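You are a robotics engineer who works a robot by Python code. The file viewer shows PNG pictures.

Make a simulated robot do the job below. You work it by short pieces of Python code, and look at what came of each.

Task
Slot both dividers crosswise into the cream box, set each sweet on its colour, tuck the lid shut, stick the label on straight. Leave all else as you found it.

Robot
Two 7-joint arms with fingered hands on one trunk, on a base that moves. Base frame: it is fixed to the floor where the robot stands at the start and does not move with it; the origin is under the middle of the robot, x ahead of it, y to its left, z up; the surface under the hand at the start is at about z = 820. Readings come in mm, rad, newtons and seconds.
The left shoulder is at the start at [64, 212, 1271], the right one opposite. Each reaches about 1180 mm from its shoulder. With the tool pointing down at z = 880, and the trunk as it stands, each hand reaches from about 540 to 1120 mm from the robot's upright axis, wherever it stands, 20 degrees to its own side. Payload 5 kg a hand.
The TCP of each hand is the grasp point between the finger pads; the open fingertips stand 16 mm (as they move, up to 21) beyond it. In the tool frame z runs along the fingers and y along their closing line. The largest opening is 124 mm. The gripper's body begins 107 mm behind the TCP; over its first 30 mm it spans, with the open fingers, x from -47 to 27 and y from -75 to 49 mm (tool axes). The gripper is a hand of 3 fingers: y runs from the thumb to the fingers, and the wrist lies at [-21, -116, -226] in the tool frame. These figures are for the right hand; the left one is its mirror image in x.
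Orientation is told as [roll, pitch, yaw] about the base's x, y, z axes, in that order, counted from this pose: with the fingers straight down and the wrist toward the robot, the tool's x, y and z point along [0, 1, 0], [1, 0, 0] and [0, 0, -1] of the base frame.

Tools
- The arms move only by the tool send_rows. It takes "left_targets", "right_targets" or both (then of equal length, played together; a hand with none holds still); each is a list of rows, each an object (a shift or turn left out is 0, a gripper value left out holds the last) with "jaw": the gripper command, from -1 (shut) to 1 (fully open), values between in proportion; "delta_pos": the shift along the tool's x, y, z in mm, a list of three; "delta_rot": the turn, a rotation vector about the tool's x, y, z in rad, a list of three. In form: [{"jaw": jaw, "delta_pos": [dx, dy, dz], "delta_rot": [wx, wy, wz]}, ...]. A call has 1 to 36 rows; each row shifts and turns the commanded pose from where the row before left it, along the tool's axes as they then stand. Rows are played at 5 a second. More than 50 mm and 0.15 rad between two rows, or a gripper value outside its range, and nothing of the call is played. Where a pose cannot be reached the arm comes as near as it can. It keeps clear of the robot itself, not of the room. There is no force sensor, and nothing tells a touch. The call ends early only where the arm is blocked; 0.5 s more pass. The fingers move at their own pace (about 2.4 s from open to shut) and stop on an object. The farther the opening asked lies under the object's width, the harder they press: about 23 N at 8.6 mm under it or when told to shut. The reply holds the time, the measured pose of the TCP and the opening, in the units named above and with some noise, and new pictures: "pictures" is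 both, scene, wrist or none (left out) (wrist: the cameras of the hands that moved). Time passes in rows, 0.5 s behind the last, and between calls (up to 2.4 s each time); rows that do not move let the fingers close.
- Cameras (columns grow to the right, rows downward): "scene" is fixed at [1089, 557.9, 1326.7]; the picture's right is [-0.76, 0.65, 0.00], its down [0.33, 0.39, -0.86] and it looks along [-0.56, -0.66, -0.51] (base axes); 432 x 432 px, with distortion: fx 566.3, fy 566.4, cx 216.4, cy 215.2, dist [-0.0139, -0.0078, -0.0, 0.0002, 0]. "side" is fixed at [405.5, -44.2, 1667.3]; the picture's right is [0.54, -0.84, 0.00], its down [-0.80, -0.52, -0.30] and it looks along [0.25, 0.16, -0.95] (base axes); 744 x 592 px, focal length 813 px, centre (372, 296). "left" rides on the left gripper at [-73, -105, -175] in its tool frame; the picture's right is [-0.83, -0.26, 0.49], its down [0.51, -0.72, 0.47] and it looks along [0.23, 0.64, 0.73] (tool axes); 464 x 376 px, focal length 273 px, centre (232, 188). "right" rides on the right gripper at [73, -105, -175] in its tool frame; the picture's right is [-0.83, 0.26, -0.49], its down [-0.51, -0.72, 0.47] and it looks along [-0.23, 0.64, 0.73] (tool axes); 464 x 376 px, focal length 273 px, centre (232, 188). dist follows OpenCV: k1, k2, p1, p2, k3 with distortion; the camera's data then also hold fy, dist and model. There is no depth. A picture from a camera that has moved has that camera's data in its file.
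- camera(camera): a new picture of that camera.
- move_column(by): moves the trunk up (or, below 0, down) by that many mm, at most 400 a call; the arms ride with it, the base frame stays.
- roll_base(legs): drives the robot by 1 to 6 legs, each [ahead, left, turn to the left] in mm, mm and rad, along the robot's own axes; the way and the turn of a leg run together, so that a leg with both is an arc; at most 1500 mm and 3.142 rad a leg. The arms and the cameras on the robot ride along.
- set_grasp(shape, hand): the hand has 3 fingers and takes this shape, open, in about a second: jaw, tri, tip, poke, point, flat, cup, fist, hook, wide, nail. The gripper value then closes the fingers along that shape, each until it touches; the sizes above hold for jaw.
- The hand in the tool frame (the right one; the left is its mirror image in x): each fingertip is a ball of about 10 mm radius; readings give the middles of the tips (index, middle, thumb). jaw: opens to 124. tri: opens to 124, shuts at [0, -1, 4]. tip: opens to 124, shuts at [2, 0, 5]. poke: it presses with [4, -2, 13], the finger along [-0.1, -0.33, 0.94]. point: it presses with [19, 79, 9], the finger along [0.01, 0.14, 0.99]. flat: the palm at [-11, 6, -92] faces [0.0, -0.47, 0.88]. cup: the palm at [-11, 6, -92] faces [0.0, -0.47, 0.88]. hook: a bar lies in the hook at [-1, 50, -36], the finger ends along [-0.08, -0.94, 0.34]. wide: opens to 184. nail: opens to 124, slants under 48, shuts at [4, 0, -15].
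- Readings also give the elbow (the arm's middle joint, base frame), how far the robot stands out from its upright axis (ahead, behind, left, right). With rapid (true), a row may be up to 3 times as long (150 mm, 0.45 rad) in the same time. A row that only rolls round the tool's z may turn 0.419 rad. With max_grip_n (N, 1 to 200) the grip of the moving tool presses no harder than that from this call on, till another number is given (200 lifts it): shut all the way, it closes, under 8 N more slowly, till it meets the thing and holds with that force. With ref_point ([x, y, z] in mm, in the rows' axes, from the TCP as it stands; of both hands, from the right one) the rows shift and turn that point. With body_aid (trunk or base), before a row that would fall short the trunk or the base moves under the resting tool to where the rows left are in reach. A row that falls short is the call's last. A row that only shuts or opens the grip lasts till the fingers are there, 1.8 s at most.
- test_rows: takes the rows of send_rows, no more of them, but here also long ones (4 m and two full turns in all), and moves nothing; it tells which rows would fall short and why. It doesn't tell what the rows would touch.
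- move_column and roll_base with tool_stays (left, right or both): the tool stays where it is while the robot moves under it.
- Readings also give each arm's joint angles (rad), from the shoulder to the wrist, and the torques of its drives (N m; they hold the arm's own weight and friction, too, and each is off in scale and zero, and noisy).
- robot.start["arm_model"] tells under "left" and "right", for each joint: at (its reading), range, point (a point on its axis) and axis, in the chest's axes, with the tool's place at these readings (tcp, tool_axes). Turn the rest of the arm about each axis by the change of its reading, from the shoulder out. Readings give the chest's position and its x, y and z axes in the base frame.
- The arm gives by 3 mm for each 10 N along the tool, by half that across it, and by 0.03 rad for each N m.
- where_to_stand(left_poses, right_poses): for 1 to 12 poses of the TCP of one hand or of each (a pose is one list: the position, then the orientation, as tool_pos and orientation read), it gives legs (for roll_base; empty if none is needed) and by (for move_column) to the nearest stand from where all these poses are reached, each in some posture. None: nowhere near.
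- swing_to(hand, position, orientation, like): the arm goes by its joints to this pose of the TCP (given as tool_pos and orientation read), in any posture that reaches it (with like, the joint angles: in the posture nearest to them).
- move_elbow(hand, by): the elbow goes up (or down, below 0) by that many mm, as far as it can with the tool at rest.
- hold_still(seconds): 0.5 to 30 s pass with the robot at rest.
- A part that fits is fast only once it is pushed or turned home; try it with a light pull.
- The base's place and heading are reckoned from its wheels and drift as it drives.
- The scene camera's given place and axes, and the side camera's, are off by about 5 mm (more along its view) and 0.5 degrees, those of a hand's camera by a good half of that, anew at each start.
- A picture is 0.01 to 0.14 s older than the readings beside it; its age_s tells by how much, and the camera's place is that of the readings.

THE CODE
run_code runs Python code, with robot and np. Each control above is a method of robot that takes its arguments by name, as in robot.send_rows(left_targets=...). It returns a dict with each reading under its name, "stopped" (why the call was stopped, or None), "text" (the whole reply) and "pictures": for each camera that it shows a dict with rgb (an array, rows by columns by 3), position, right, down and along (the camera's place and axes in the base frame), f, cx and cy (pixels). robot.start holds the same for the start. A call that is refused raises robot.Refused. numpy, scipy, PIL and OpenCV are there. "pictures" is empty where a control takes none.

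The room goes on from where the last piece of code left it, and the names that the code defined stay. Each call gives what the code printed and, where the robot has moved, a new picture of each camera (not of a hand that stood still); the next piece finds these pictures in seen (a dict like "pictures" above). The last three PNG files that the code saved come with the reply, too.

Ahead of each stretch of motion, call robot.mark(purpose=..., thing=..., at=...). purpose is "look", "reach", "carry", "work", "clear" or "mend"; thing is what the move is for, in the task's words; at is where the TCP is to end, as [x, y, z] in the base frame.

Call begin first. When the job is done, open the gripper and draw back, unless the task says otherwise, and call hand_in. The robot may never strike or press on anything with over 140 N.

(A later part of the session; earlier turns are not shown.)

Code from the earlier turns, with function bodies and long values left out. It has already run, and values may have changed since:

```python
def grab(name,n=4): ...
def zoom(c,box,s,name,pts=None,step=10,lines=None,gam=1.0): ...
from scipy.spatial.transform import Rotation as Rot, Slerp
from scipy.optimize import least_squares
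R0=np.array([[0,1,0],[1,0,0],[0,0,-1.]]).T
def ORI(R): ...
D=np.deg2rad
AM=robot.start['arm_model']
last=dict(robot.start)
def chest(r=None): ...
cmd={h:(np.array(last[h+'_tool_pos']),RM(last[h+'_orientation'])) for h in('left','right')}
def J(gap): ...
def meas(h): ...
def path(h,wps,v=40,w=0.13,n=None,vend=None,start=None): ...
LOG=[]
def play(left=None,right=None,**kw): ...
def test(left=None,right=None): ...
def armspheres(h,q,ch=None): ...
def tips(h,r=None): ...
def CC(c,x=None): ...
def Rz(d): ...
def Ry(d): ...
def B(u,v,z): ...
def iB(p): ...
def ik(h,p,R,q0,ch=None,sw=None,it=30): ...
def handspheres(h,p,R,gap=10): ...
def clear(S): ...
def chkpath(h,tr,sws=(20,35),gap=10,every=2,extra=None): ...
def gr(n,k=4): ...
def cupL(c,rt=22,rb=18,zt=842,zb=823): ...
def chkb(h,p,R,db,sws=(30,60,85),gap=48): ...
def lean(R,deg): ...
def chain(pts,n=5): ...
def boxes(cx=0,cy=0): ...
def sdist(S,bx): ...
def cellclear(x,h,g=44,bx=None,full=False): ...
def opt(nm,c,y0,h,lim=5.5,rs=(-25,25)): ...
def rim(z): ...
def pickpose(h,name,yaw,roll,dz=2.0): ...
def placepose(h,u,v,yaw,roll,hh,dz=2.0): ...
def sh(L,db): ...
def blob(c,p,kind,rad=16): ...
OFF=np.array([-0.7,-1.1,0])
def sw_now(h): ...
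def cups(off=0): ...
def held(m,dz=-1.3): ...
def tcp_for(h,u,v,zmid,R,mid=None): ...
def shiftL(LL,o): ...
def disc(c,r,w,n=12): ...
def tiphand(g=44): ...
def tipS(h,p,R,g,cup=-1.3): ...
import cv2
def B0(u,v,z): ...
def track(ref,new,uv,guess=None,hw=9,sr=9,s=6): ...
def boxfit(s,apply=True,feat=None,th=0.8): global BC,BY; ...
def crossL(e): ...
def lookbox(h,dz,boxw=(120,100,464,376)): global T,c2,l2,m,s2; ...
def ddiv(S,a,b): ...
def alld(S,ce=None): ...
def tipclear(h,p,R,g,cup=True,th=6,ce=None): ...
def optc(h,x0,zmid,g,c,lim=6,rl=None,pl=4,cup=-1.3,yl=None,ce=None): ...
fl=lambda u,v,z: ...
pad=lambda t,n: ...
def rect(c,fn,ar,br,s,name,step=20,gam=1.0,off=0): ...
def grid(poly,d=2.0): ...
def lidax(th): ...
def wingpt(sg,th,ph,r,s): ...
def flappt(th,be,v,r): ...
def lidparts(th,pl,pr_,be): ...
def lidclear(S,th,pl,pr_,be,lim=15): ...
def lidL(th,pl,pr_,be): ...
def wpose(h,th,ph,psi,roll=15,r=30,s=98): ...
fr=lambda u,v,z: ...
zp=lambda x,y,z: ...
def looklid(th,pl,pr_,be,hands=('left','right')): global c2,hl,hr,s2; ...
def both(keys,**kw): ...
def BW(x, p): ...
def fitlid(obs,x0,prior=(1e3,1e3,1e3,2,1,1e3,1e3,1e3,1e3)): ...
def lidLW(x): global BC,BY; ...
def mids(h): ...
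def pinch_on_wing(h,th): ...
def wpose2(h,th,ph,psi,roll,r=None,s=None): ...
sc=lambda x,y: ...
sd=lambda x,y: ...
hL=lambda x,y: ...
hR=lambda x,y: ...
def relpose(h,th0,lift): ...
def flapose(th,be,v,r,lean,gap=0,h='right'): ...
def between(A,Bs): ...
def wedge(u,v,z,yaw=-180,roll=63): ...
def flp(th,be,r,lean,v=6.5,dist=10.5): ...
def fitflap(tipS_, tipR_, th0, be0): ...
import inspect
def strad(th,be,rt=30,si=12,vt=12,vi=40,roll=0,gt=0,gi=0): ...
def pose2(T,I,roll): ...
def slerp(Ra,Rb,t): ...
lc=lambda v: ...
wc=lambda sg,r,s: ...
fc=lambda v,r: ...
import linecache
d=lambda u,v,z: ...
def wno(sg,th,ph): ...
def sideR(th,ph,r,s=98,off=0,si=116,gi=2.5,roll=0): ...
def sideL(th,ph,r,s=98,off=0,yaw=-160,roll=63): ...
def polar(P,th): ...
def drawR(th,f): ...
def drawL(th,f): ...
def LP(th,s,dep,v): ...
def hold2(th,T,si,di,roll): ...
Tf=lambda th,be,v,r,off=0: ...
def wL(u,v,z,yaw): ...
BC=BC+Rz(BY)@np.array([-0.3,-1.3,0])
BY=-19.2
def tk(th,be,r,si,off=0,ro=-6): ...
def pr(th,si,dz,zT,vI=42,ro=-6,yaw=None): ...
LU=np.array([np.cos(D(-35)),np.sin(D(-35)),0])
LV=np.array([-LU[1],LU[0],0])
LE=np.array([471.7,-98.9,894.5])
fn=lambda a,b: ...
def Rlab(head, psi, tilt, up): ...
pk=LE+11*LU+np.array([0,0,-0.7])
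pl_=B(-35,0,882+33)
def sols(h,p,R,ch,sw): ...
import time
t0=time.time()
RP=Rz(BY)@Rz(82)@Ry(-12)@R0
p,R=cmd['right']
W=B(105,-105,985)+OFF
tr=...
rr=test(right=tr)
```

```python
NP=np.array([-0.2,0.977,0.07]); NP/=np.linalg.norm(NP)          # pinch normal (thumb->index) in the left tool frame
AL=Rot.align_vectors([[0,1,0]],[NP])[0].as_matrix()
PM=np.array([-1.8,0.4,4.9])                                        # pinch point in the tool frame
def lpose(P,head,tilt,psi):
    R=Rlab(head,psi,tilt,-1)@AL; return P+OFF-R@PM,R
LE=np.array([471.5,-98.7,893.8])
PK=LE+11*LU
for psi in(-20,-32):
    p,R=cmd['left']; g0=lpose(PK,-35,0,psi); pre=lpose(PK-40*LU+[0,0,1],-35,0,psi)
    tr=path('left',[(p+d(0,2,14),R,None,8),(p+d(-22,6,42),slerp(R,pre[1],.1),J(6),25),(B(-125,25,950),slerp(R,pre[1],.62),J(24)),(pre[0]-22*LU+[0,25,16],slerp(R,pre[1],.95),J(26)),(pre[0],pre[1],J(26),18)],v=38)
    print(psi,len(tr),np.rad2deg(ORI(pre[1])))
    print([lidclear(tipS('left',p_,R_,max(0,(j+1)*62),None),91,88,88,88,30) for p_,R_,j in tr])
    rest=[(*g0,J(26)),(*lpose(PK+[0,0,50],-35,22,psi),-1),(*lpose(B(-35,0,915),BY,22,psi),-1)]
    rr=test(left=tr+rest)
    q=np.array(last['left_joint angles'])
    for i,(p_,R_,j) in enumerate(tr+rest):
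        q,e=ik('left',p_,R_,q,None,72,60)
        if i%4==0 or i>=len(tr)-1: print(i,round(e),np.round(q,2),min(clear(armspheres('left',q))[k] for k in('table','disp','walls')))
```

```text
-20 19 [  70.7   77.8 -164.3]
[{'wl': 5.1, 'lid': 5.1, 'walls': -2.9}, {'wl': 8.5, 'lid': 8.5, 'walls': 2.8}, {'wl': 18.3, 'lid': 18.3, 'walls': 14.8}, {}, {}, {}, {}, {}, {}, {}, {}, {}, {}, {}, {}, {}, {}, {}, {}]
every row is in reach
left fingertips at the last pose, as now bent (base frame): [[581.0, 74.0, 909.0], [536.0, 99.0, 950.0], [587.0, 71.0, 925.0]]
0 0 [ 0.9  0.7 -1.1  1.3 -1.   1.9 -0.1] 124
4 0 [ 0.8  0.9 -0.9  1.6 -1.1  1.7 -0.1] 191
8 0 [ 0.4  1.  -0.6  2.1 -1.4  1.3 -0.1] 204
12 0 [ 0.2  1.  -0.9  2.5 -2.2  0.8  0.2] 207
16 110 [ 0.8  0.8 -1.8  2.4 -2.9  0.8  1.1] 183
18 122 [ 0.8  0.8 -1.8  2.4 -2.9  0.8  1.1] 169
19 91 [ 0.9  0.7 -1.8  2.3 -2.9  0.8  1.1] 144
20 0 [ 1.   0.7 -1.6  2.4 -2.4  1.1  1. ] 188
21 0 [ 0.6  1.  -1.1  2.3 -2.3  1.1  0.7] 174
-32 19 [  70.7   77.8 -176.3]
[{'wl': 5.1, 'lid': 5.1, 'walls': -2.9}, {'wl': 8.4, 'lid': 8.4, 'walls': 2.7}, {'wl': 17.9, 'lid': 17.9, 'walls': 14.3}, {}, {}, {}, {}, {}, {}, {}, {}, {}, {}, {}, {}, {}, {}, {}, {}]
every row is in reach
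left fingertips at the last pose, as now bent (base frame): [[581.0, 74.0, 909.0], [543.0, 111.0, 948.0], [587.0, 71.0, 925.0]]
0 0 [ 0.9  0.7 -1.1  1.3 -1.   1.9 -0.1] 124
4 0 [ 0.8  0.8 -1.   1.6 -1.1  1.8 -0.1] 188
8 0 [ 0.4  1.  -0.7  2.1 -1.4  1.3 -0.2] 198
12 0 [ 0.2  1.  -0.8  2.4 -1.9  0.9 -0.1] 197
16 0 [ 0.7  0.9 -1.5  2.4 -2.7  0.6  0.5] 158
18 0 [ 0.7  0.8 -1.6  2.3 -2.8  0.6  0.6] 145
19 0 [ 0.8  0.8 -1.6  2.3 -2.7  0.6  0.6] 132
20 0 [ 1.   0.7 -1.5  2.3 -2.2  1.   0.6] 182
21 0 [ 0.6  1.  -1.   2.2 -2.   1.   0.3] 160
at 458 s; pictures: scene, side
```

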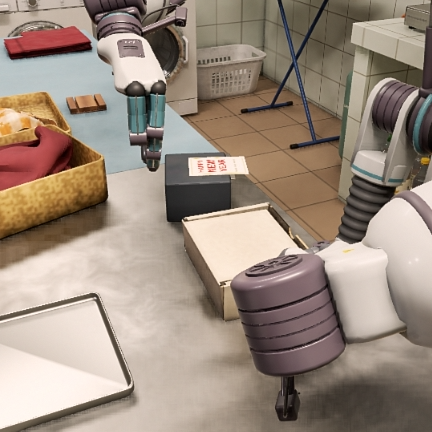

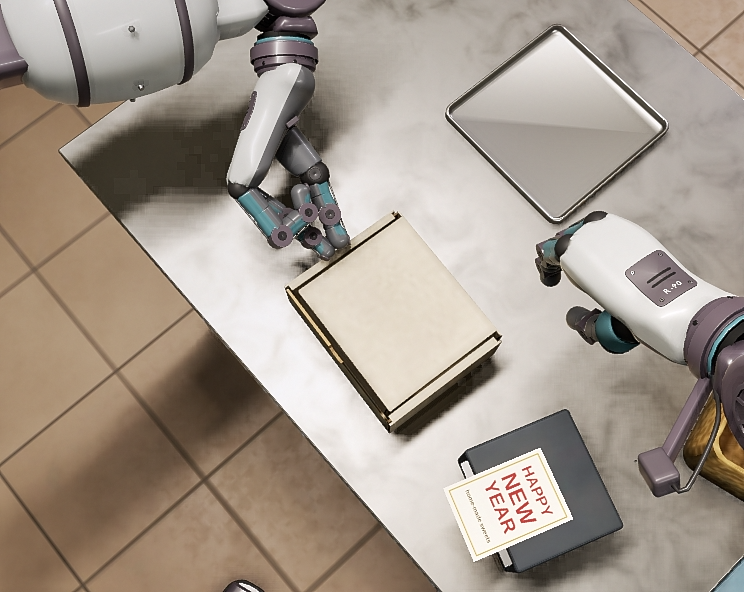

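```python
def sd_box(S,lo,hi):
    q=np.maximum(np.maximum(lo-S[:,:3],S[:,:3]-hi),0); return (np.linalg.norm(q,axis=1)-S[:,3])
BOXLO,BOXHI=np.array([-70.3,-89,815]),np.array([70.3,89,880.5])
def dispclr(S):
    W_=(Rz(BY)@S[:,:3].T).T+BC-LE; S2_=np.c_[W_@LU,W_@LV,W_[:,2],S[:,3]]
    return round(float(sd_box(S2_,np.array([32,-60,-80]),np.array([142,60,-2])).min()),1),round(float(sd_box(S2_,np.array([24,-51,-5]),np.array([32,51,-1])).min()),1),round(float((S[:,2]-S[:,3]).min()-820))
for psi in(-32,-40):
    g0=lpose(PK,-35,0,psi)
    for g in(0,24):
        S=tipS('left',*g0,g,None); print(psi,'pick gap',g,'disp/bar/table',dispclr(S),'box',round(float(sd_box(S,BOXLO,BOXHI).min())))
    for sw in(50,65,80):
        q,e=ik('left',*g0,[0.8,0.8,-1.6,2.3,-2.6,0.6,0.6],None,sw,80); print('  sw',sw,round(e),np.round(q,2))
    for tilt in(15,20,25):
        P=B(3+50-89*np.cos(D(tilt)),0,880.5+89*np.sin(D(tilt))); g1=lpose(P,BY,tilt,psi)
        print('  place',tilt,np.round(iB(P)),[round(float(sd_box(tipS('left',*g1,g,None),BOXLO,BOXHI).min()),1) for g in(0,12)])
```

```text
-32 pick gap 0 disp/bar/table (13.3, 5.9, 26) box 65
-32 pick gap 24 disp/bar/table (15.3, 13.7, 25) box 65
  sw 50 0 [ 0.3  0.7 -1.1  2.3 -2.5  0.8  0.1]
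  sw 65 0 [ 0.6  0.8 -1.4  2.3 -2.6  0.7  0.4]
  sw 80 0 [ 1.   0.8 -1.8  2.3 -2.8  0.6  0.8]
  place 15 [-33.   0. 904.] [-1.9, -5.2]
  place 20 [-31.   0. 911.] [7.7, 3.3]
  place 25 [-28.   0. 918.] [17.1, 12.9]
-40 pick gap 0 disp/bar/table (13.5, 6.1, 26) box 50
-40 pick gap 24 disp/bar/table (15.7, 14.0, 25) box 50
  sw 50 0 [ 0.3  0.7 -1.   2.2 -2.3  0.9 -0.2]
  sw 65 0 [ 0.6  0.8 -1.3  2.2 -2.3  0.7  0.1]
  sw 80 0 [ 0.9  0.8 -1.7  2.2 -2.5  0.5  0.4]
  place 15 [-33.   0. 904.] [-3.1, -6.2]
  place 20 [-31.   0. 911.] [7.1, 2.7]
  place 25 [-28.   0. 918.] [16.3, 12.2]
at 458 s; pictures: none, as the robot has not moved
```

```python
PSI=-38
p,R=cmd['left']; g0=lpose(PK,-35,0,PSI); ap=(-LU-g0[1][:,2]*[1,1,0]); ap/=np.linalg.norm(ap)
pre=lpose(PK+36*ap+[0,0,0.5],-35,0,PSI)
tr=path('left',[(p+d(0,2,14),R,None,8),(p+d(-20,2,40),slerp(R,pre[1],.1),J(6),25),(B(-110,10,945),slerp(R,pre[1],.6),J(24)),(pre[0]+ap*24+[0,10,14],slerp(R,pre[1],.95),J(26)),(pre[0],pre[1],J(26),16)],v=38,w=0.135)
print(len(tr),[round(float(sd_box(tipS('left',p_,R_,max(0,(j+1)*62),None),BOXLO,BOXHI).min())) for p_,R_,j in tr])
rr=test(left=tr+[(*g0,J(26))])
def labL(P0,U,V,N=None):
    return [[P0+a*U+b*V for a,b in((0,-35),(0,35),(100,35),(100,-35),(0,-35))]]
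if 'every row' in rr['text']:
    robot.mark(purpose='reach',thing='label',at=g0[0].tolist())
    play(left=tr,max_grip_n=12); print(sw_now('left'))
    s3=grab('side',4); c3=grab('scene',4); hl=gr('left',4); hr=gr('right',3)
    L=labL(LE,LU,LV); T=[t-OFF for t in tips('left')]
    print([np.round([(t-LE)@LU,(t-LE)@LV,t[2]-LE[2]],1) for t in T])
    zoom(CC(hl),(60,40,464,376),2.6,'a.png',lines=shiftL(L,OFF),pts=tips('left'),step=20)
    zoom(CC(c3),(150,110,340,260),5,'b.png',lines=L,pts=T,step=20)
    zoom(CC(s3),(330,380,630,592),3.4,'c.png',lines=L,pts=T,step=20)
```

```text
17 [-4, 2, 15, 32, 36, 39, 44, 51, 58, 63, 64, 63, 75, 84, 86, 82, 78]
every row is in reach
left fingertips at the last pose, as now bent (base frame): [[479.0, -106.0, 888.0], [448.0, -51.0, 906.0], [478.0, -106.0, 905.0]]
t 464.4 stopped None
left [454.7, -72.6, 896.8] [ 70.4  77.6 177.3] gap 24.9 err [-1.   0.2  1.4] elbow [250.0, 554.6, 1057.1] q [0.457, 0.836, -1.208, 2.281, -2.367, 0.723, 0.028] tips [[-1.9, 23.5, 5.6], [13.0, -4.3, -57.6], [0.1, -23.8, 3.5]]
62
[array([-27.6,   8.3, -20.7]), array([-80.7,  39.3,  14. ]), array([-21.8,  13.5,  26. ])]
at 464 s; pictures: scene, left, side, a.png, b.png, c.png
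```

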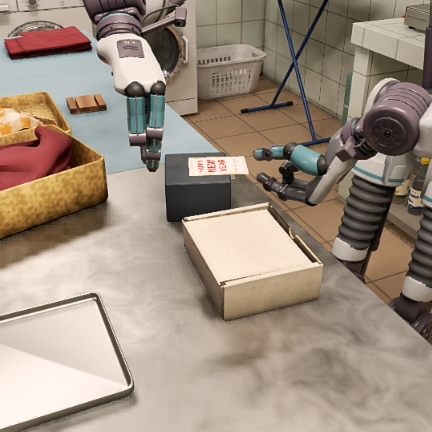

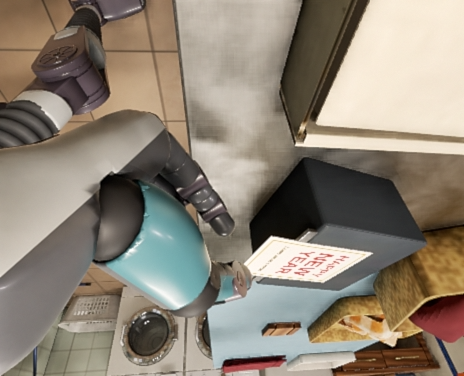

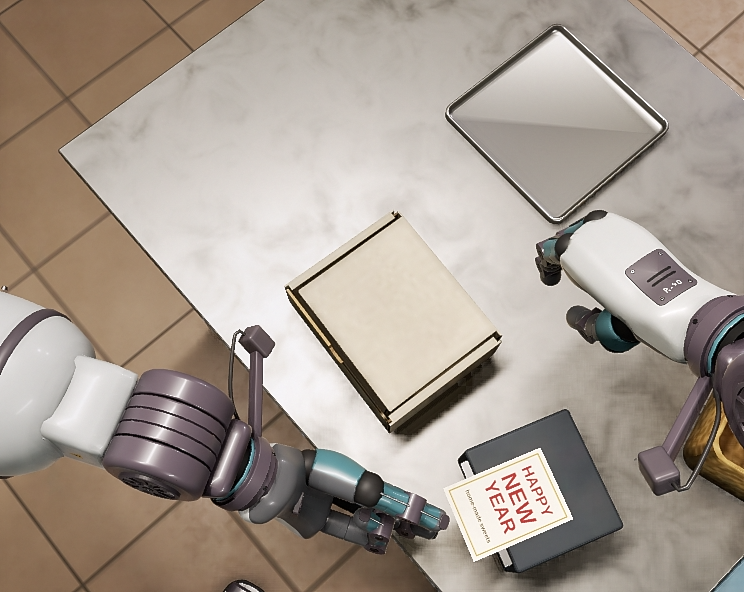

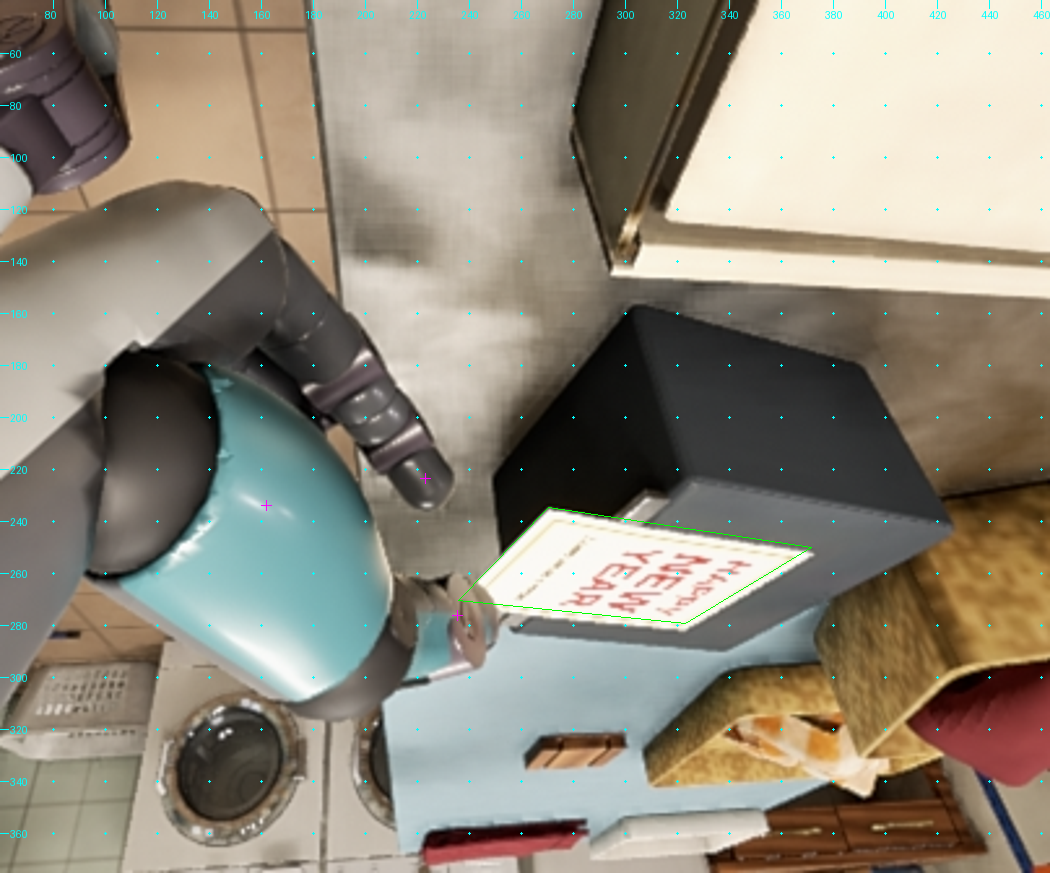

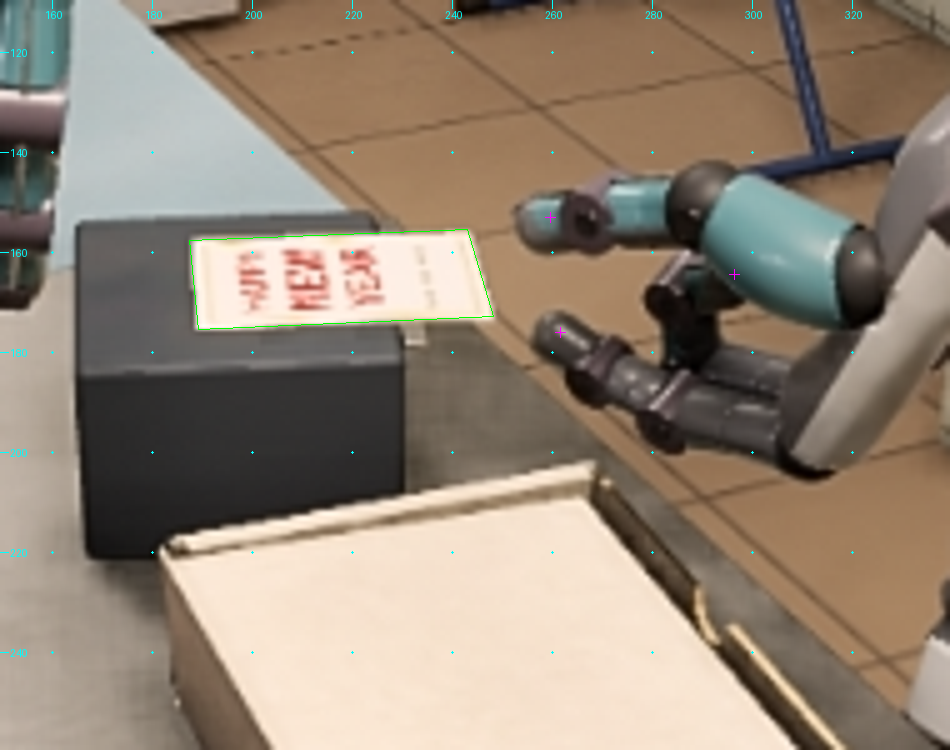

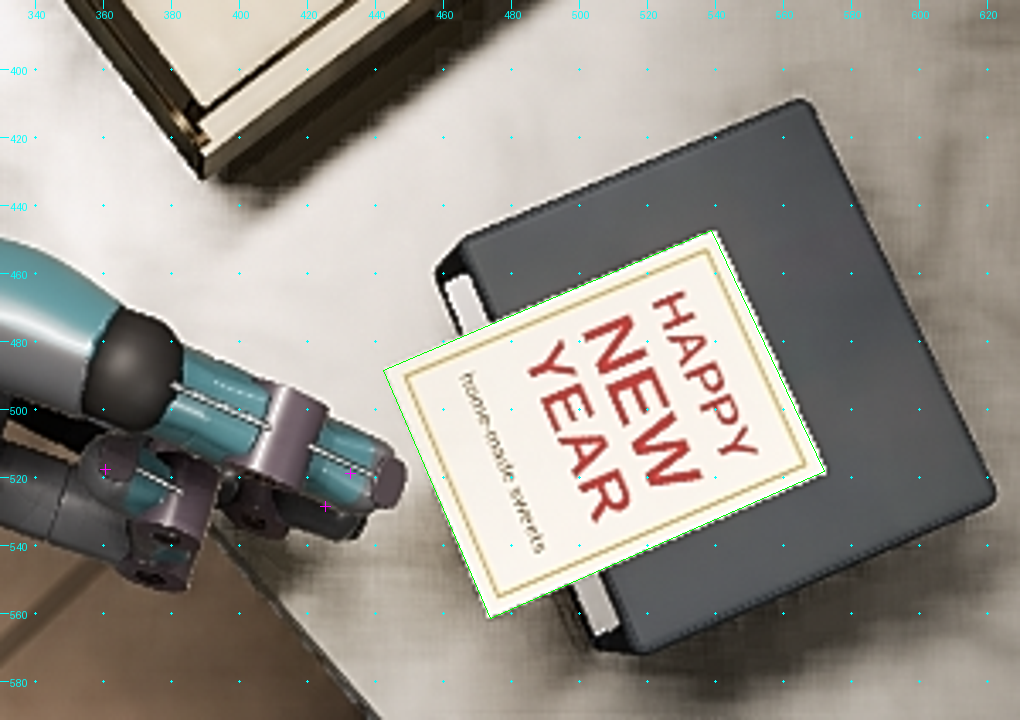

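```python
g0=lpose(PK+0.8*LU+[0,0,-1.6],-35,0,PSI)
tr=path('left',[(g0[0]+ap*10,g0[1],J(22),14),(g0[0],g0[1],J(16),7)])
tr+=[(g0[0],g0[1],-1)]
play(left=tr,max_grip_n=12)
def looklab(L,zs=(330,330,630,592)):
    global s3,c3,hl,hr
    s3=grab('side',4); c3=grab('scene',4); hl=gr('left',4); hr=gr('right',3); T=[t-OFF for t in tips('left')]
    zoom(CC(hl),(140,100,464,376),3,'a.png',lines=shiftL(L,OFF),pts=tips('left'),step=20)
    zoom(CC(c3),(140,100,350,300),4.6,'b.png',lines=L,pts=T,step=20)
    zoom(CC(s3),zs,3.4,'c.png',lines=L,pts=T,step=20)
looklab(labL(LE,LU,LV))
print([np.round([(t-OFF-LE)@LU,(t-OFF-LE)@LV,t[2]-LE[2]],1) for t in tips('left')],last['left_joint torques'])
```

```text
t 467.1 stopped None
left [477.0, -103.2, 894.5] [ 70.5  77.6 177.3] gap 0.1 err [-0.5 -0.8  1.2] elbow [270.9, 524.8, 1039.6] q [0.497, 0.756, -1.216, 2.227, -2.361, 0.756, 0.042] tips [[-3.9, 5.9, 4.9], [13.4, -4.9, -60.3], [0.3, -8.6, 3.5]]
[array([12.1,  0.1, -6.2]), array([-47.1,  28.6,  12.5]), array([11.1, -0.7,  8.9])] [13.5, 13.89, 5.82, 14.74, 0.37, -0.24, -0.13]
at 467 s; pictures: scene, left, side, a.png, b.png, c.png
```

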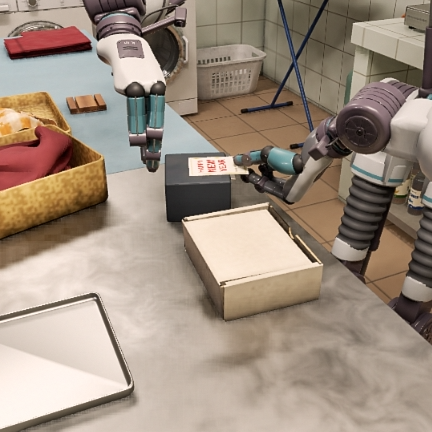

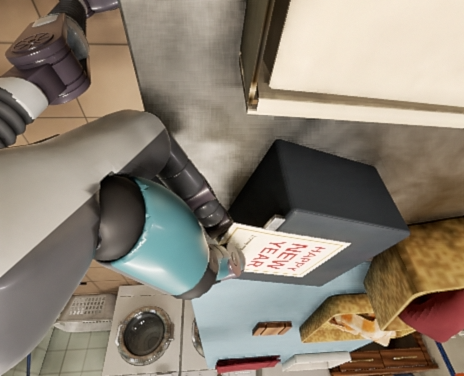

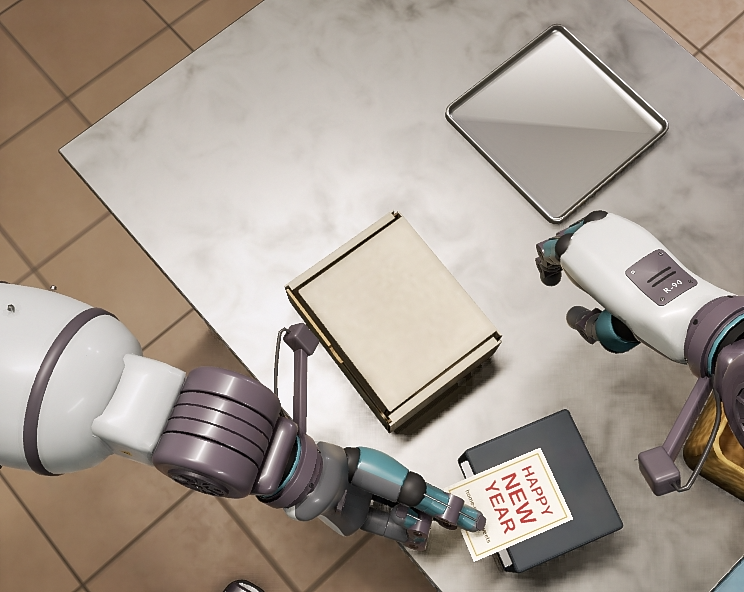

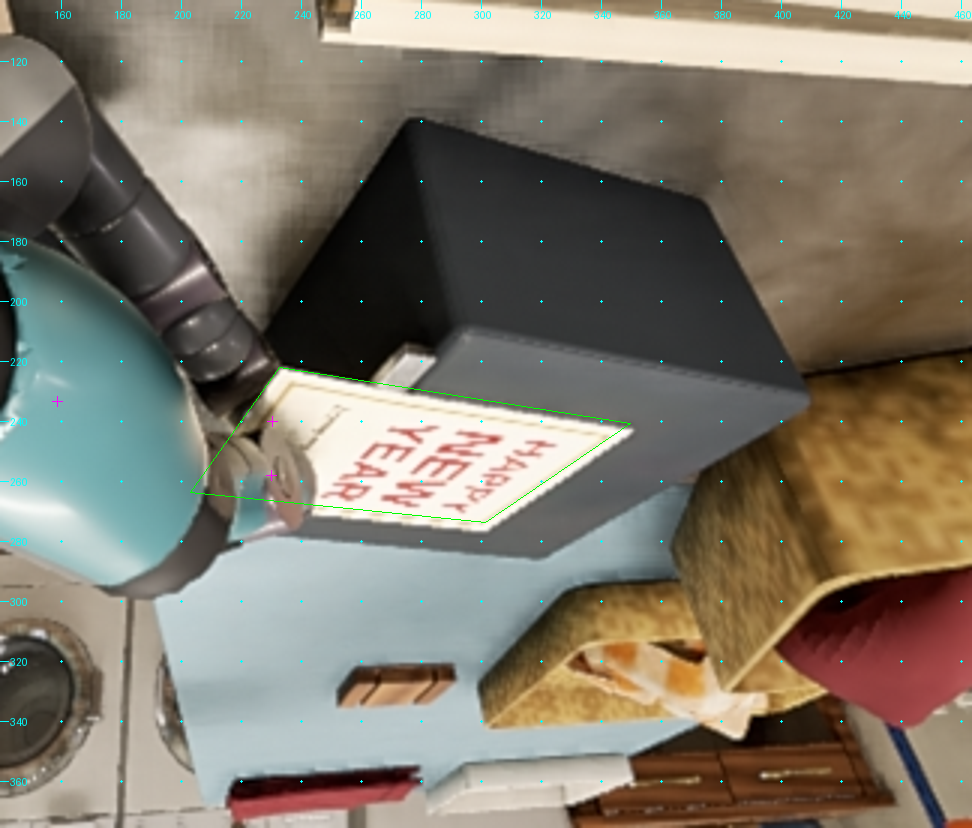

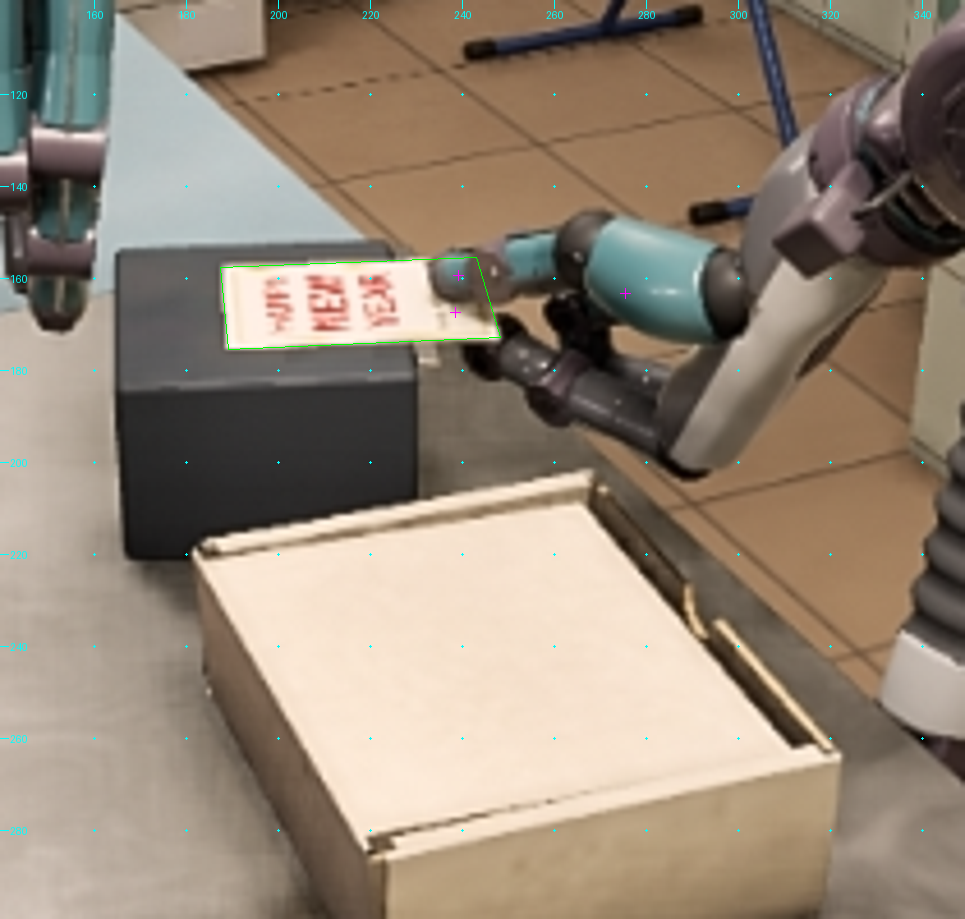

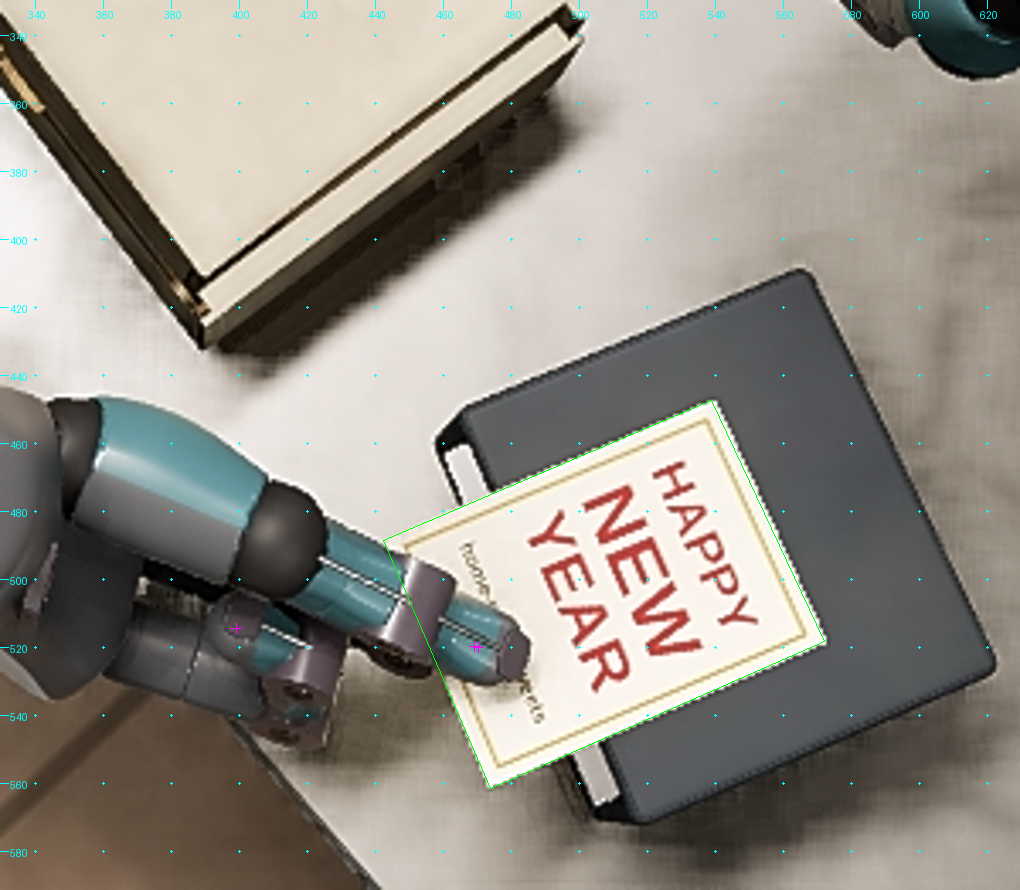

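```python
PK2=PK+0.8*LU+[0,0,-1.0]
tr=[(*lpose(PK2+da*LU+[0,0,dz],-35,t_,PSI),-1) for da,dz,t_ in((0,2,1),(-0.3,6,3.5),(-0.8,11,6),(-1.5,17,9),(-2.3,22,11.5),(-3,25,13))]
robot.mark(purpose='work',thing='label',at=tr[-1][0].tolist())
play(left=tr,max_grip_n=12)
def labnom():
    p,R=meas('left'); Rl=R@AL.T@Rlab(0,PSI,0,-1).T; P=p+R@PM-OFF
    return labL(P-11.6*Rl[:,0],Rl[:,0],Rl[:,1])
looklab(labnom()); print(last['left_joint torques'])
```

```text
t 468.8 stopped None
left [474.1, -100.1, 921.1] [ 53.5  65.8 161. ] gap 0.1 err [-1.2  0.8  1.1] elbow [316.7, 509.3, 1047.8] q [0.602, 0.719, -1.194, 2.279, -2.203, 1.023, 0.182] tips [[-3.6, 8.3, 4.7], [13.4, -3.0, -69.3], [0.3, -8.6, 3.5]]
[16.53, 11.16, 7.46, 15.12, 0.39, -0.82, -0.18]
at 469 s; pictures: scene, left, side, a.png, b.png, c.png
```

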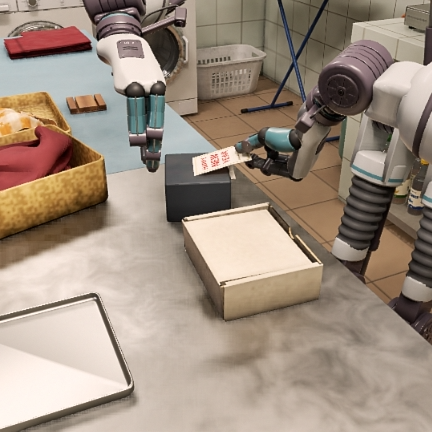

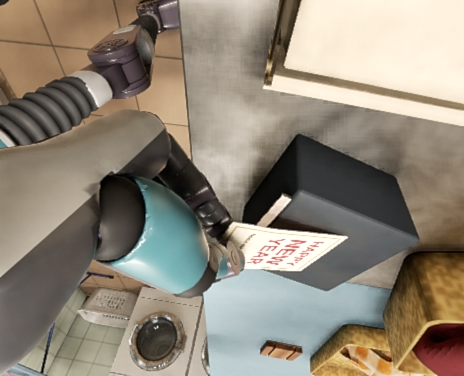

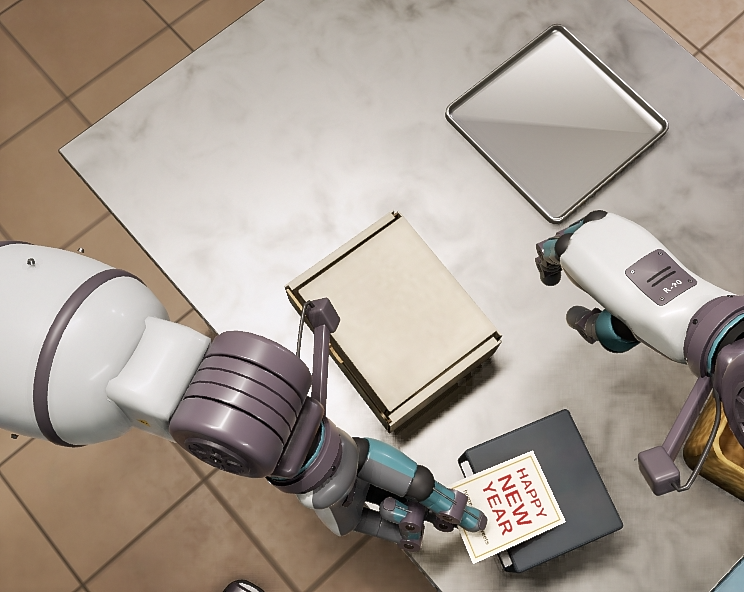

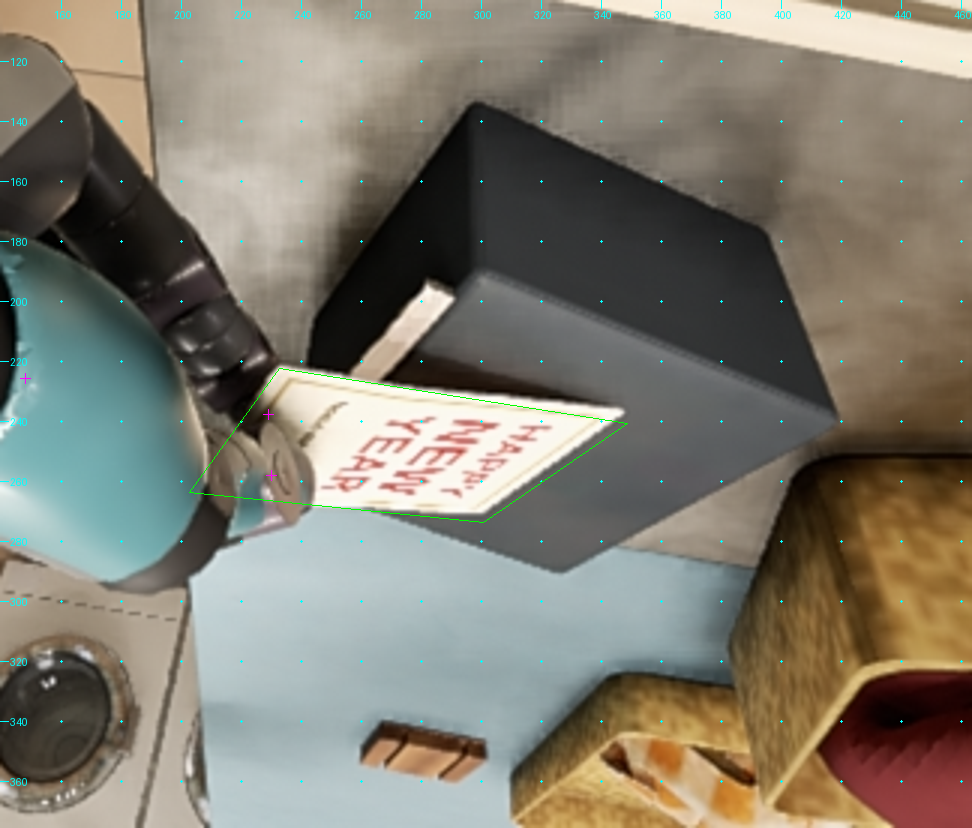

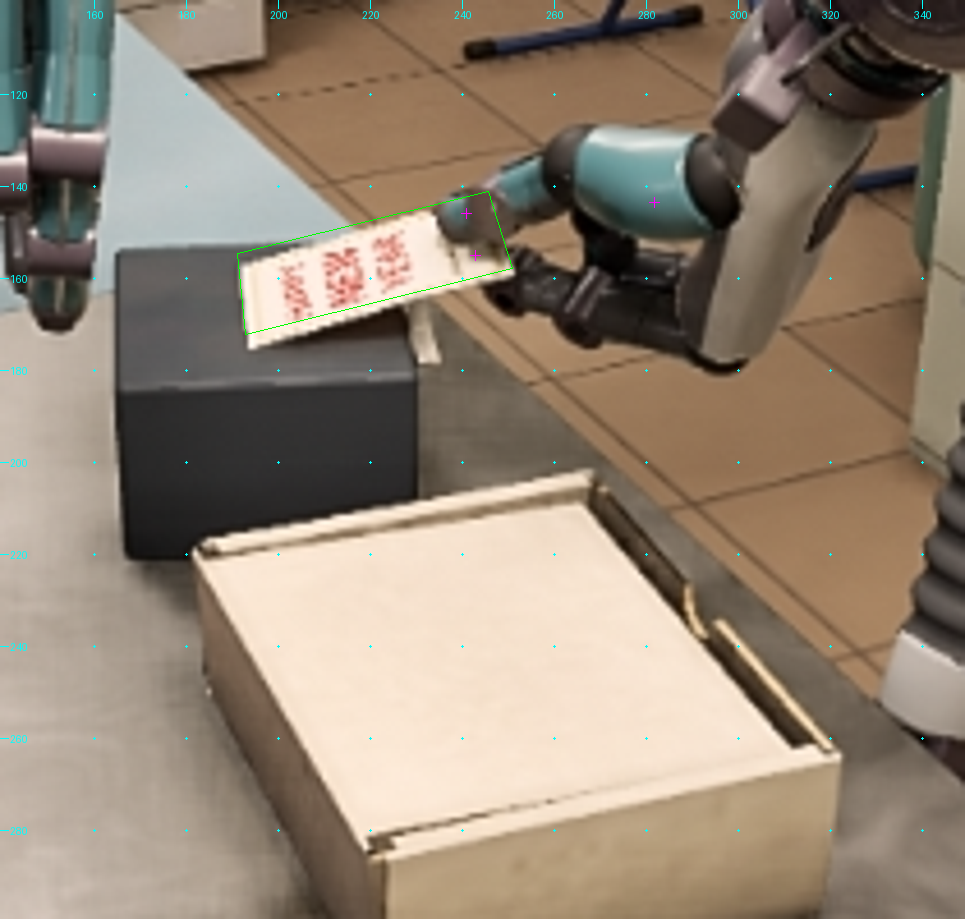

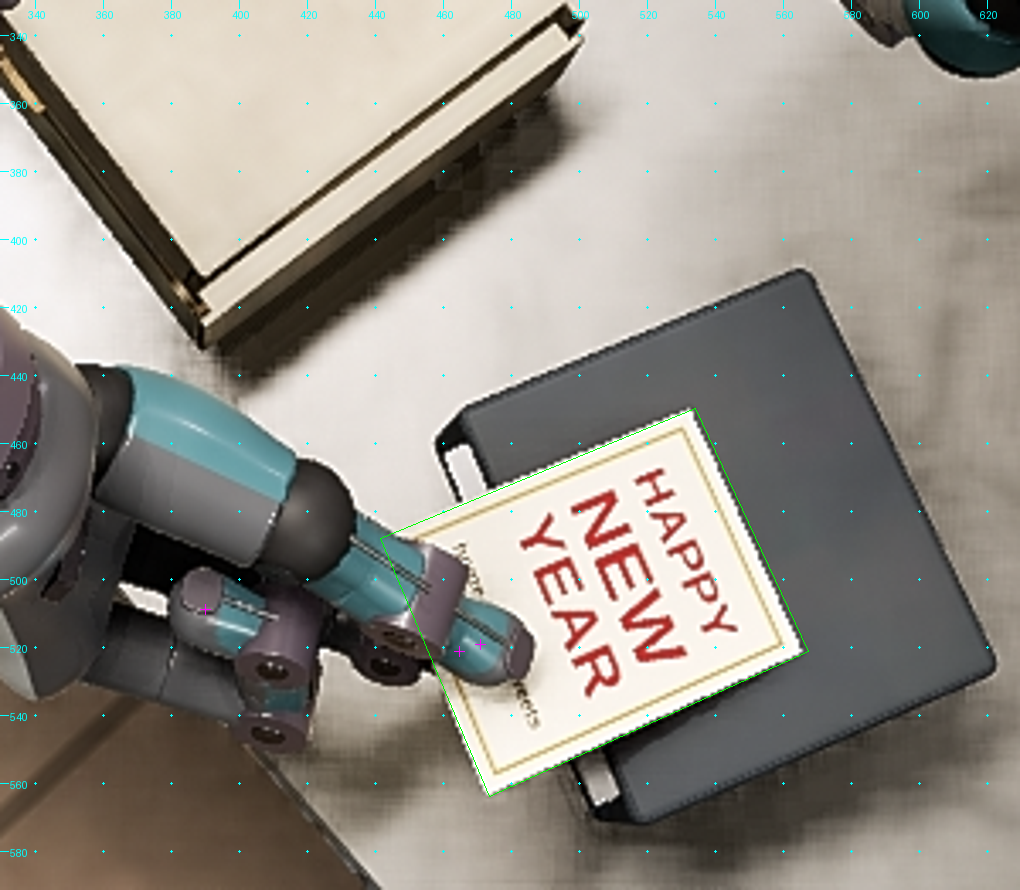

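```python
Pa=PK2-3*LU+[0,0,25]
tr=path('left',[(*lpose(Pa+[0,6,22],-35,14,PSI),-1,10),(*lpose(Pa+[14,40,46],-32,16,PSI),-1,18)])
robot.mark(purpose='carry',thing='label',at=lpose(B(-30,0,915),BY,22,PSI)[0].tolist())
sBox=s3
play(left=tr,max_grip_n=12)
looklab(labnom(),(330,300,630,570)); print(sw_now('left'))
```

```text
t 470.6 stopped None
left [487.7, -60.7, 967.8] [ 51.6  62.9 162.3] gap 0.1 err [-1.5  0.4  1.6] elbow [323.6, 537.3, 1082.1] q [0.661, 0.796, -1.131, 2.36, -2.098, 1.089, 0.267] tips [[-3.6, 8.3, 4.7], [13.4, -3.0, -69.3], [0.3, -8.6, 3.5]]
62
at 471 s; pictures: scene, left, side, a.png, b.png, c.png
```

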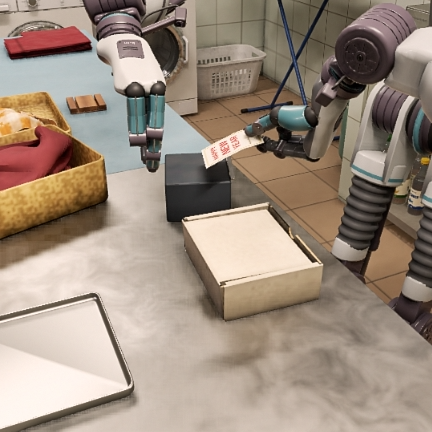

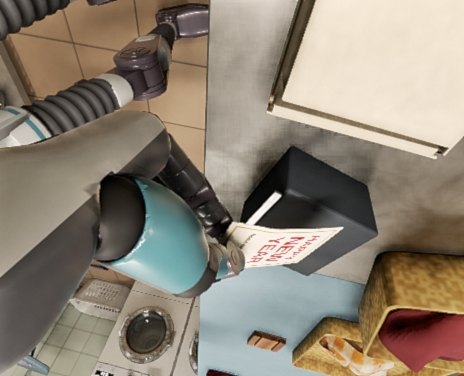

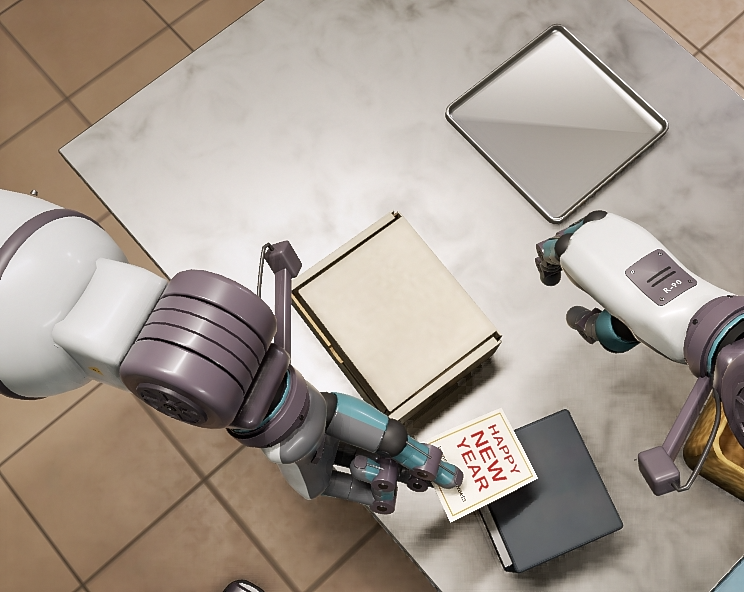

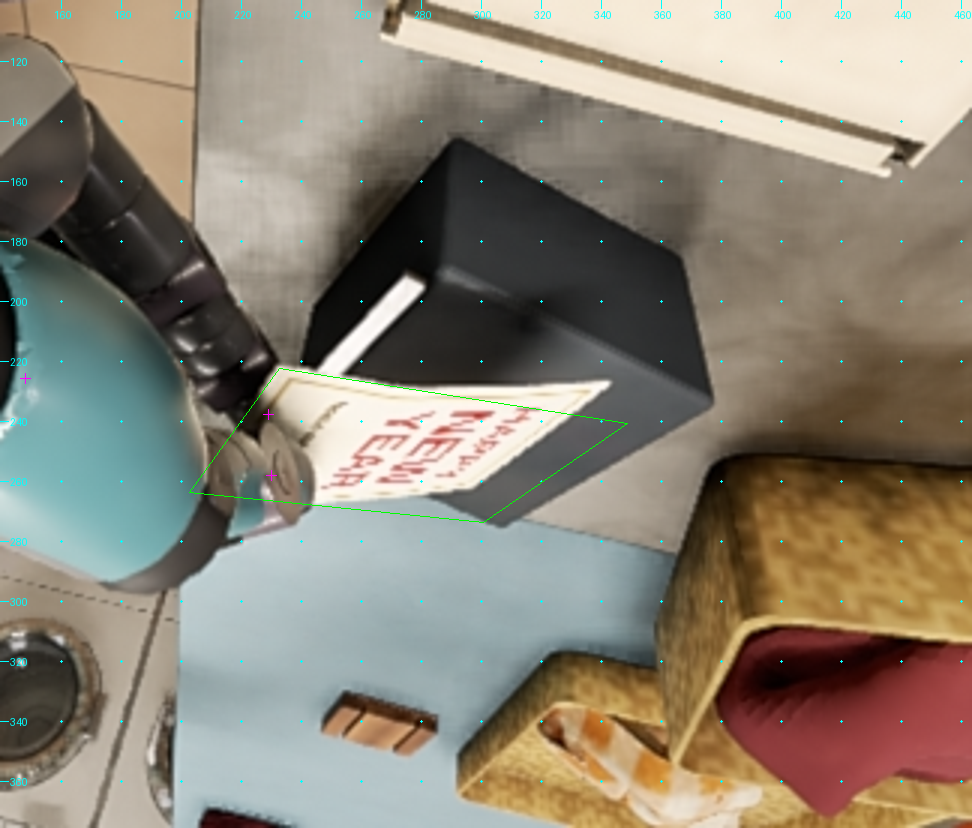

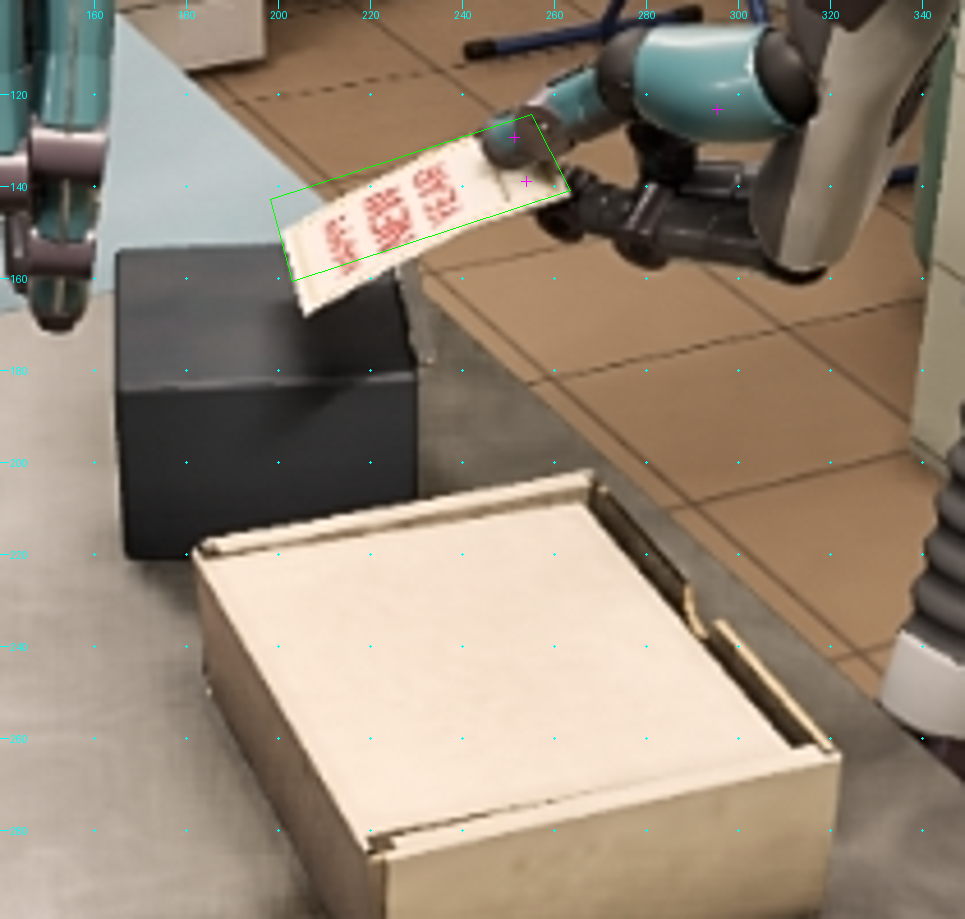

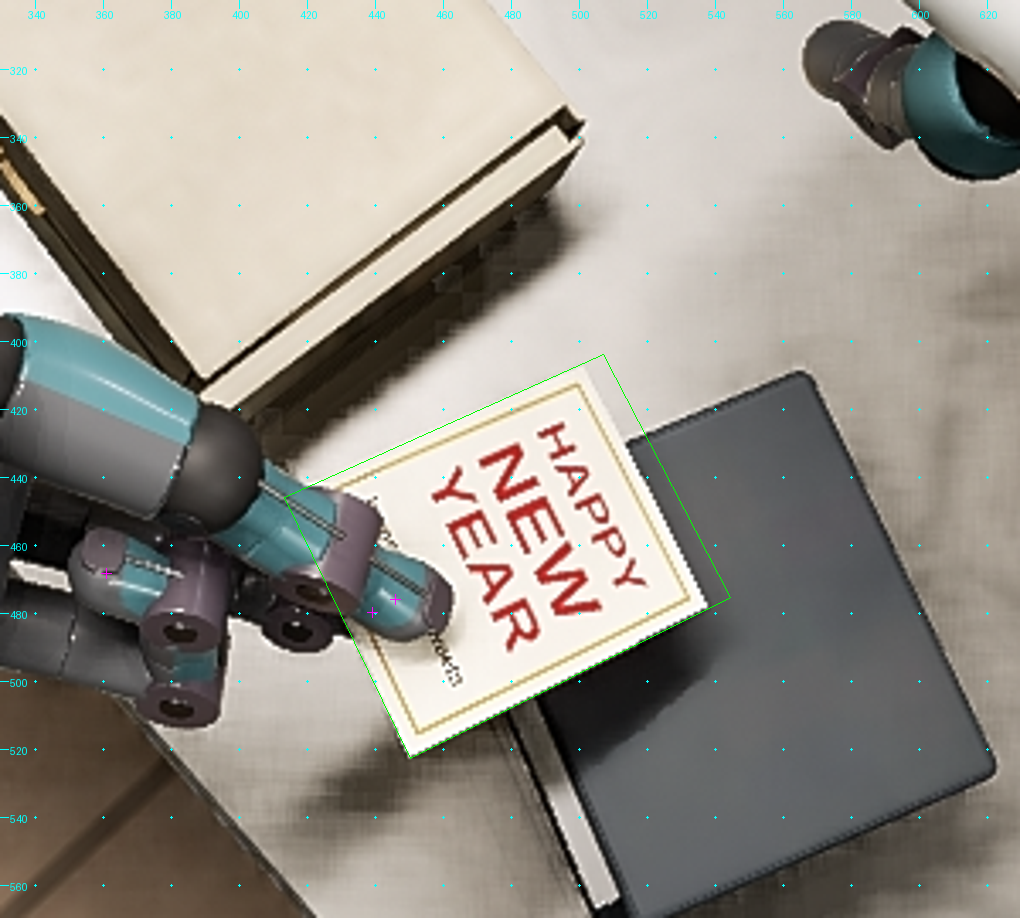

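```python
def sample(c,P):
    q=P-c['position']; z=q@c['along']; x=q@c['right']/z; y=q@c['down']/z
    if 'dist' in c:
        k1,k2,p1,p2,k3=c['dist']; r2=x*x+y*y; s_=1+k1*r2+k2*r2*r2; x,y=x*s_,y*s_
    g=c['rgb'].astype(np.float32).mean(2)
    return cv2.remap(g,(c['cx']+c['f']*x).astype(np.float32),(c['cy']+c.get('fy',c['f'])*y).astype(np.float32),cv2.INTER_CUBIC)
def edge(c,fn,ts,ws,sign,off=0):
    # fn(t,w)->world ; strongest step of given sign along w for each t ; returns slope(deg), offset
    P=np.array([[fn(t,w) for w in ws] for t in ts])+off; I=sample(c,P); G=sign*np.gradient(cv2.GaussianBlur(I,(0,0),1.5),axis=1)
    k=G.argmax(1); w=np.array([np.average(ws[max(0,i-5):i+6],weights=np.maximum(g[max(0,i-5):i+6],1e-6)**2) for i,g in zip(k,G)])
    s=least_squares(lambda x:x[0]*ts+x[1]-w,[0,np.median(w)],loss='soft_l1',f_scale=0.3); return round(float(np.rad2deg(s.x[0])),2),round(float(s.x[1]),1),round(float(np.std(s.fun)),2)
SB=CC(sBox); zl=lambda u:881.5-(69.3-u)*0.026
ts=np.arange(-55,55,1.)
print('left ',edge(SB,lambda t,w:B(t,w,zl(t)),ts,np.arange(68,81,.2),-1))
print('right',edge(SB,lambda t,w:B(t,w,zl(t)),ts,np.arange(-84,-70,.2),1))
print('front',edge(SB,lambda t,w:B(w,t,zl(w)),ts,np.arange(-68,-56,.2),1))
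print('rwall',edge(SB,lambda t,w:B(t,w,879),ts,np.arange(-96,-86,.2),1))
rect(SB,lambda a,b:B(b,a,880),(110,-110),(90,-90),4,'a.png',step=10)
zoom(CC(s3),(400,390,560,540),6,'b.png',step=10,gam=2.0)
```

```text
left  (-1.03, 76.1, 0.04)
right (-1.08, -79.4, 0.08)
front (3.5, -64.5, 1.72)
rwall (-1.21, -90.9, 0.04)
at 471 s; pictures: a.png, b.png
```

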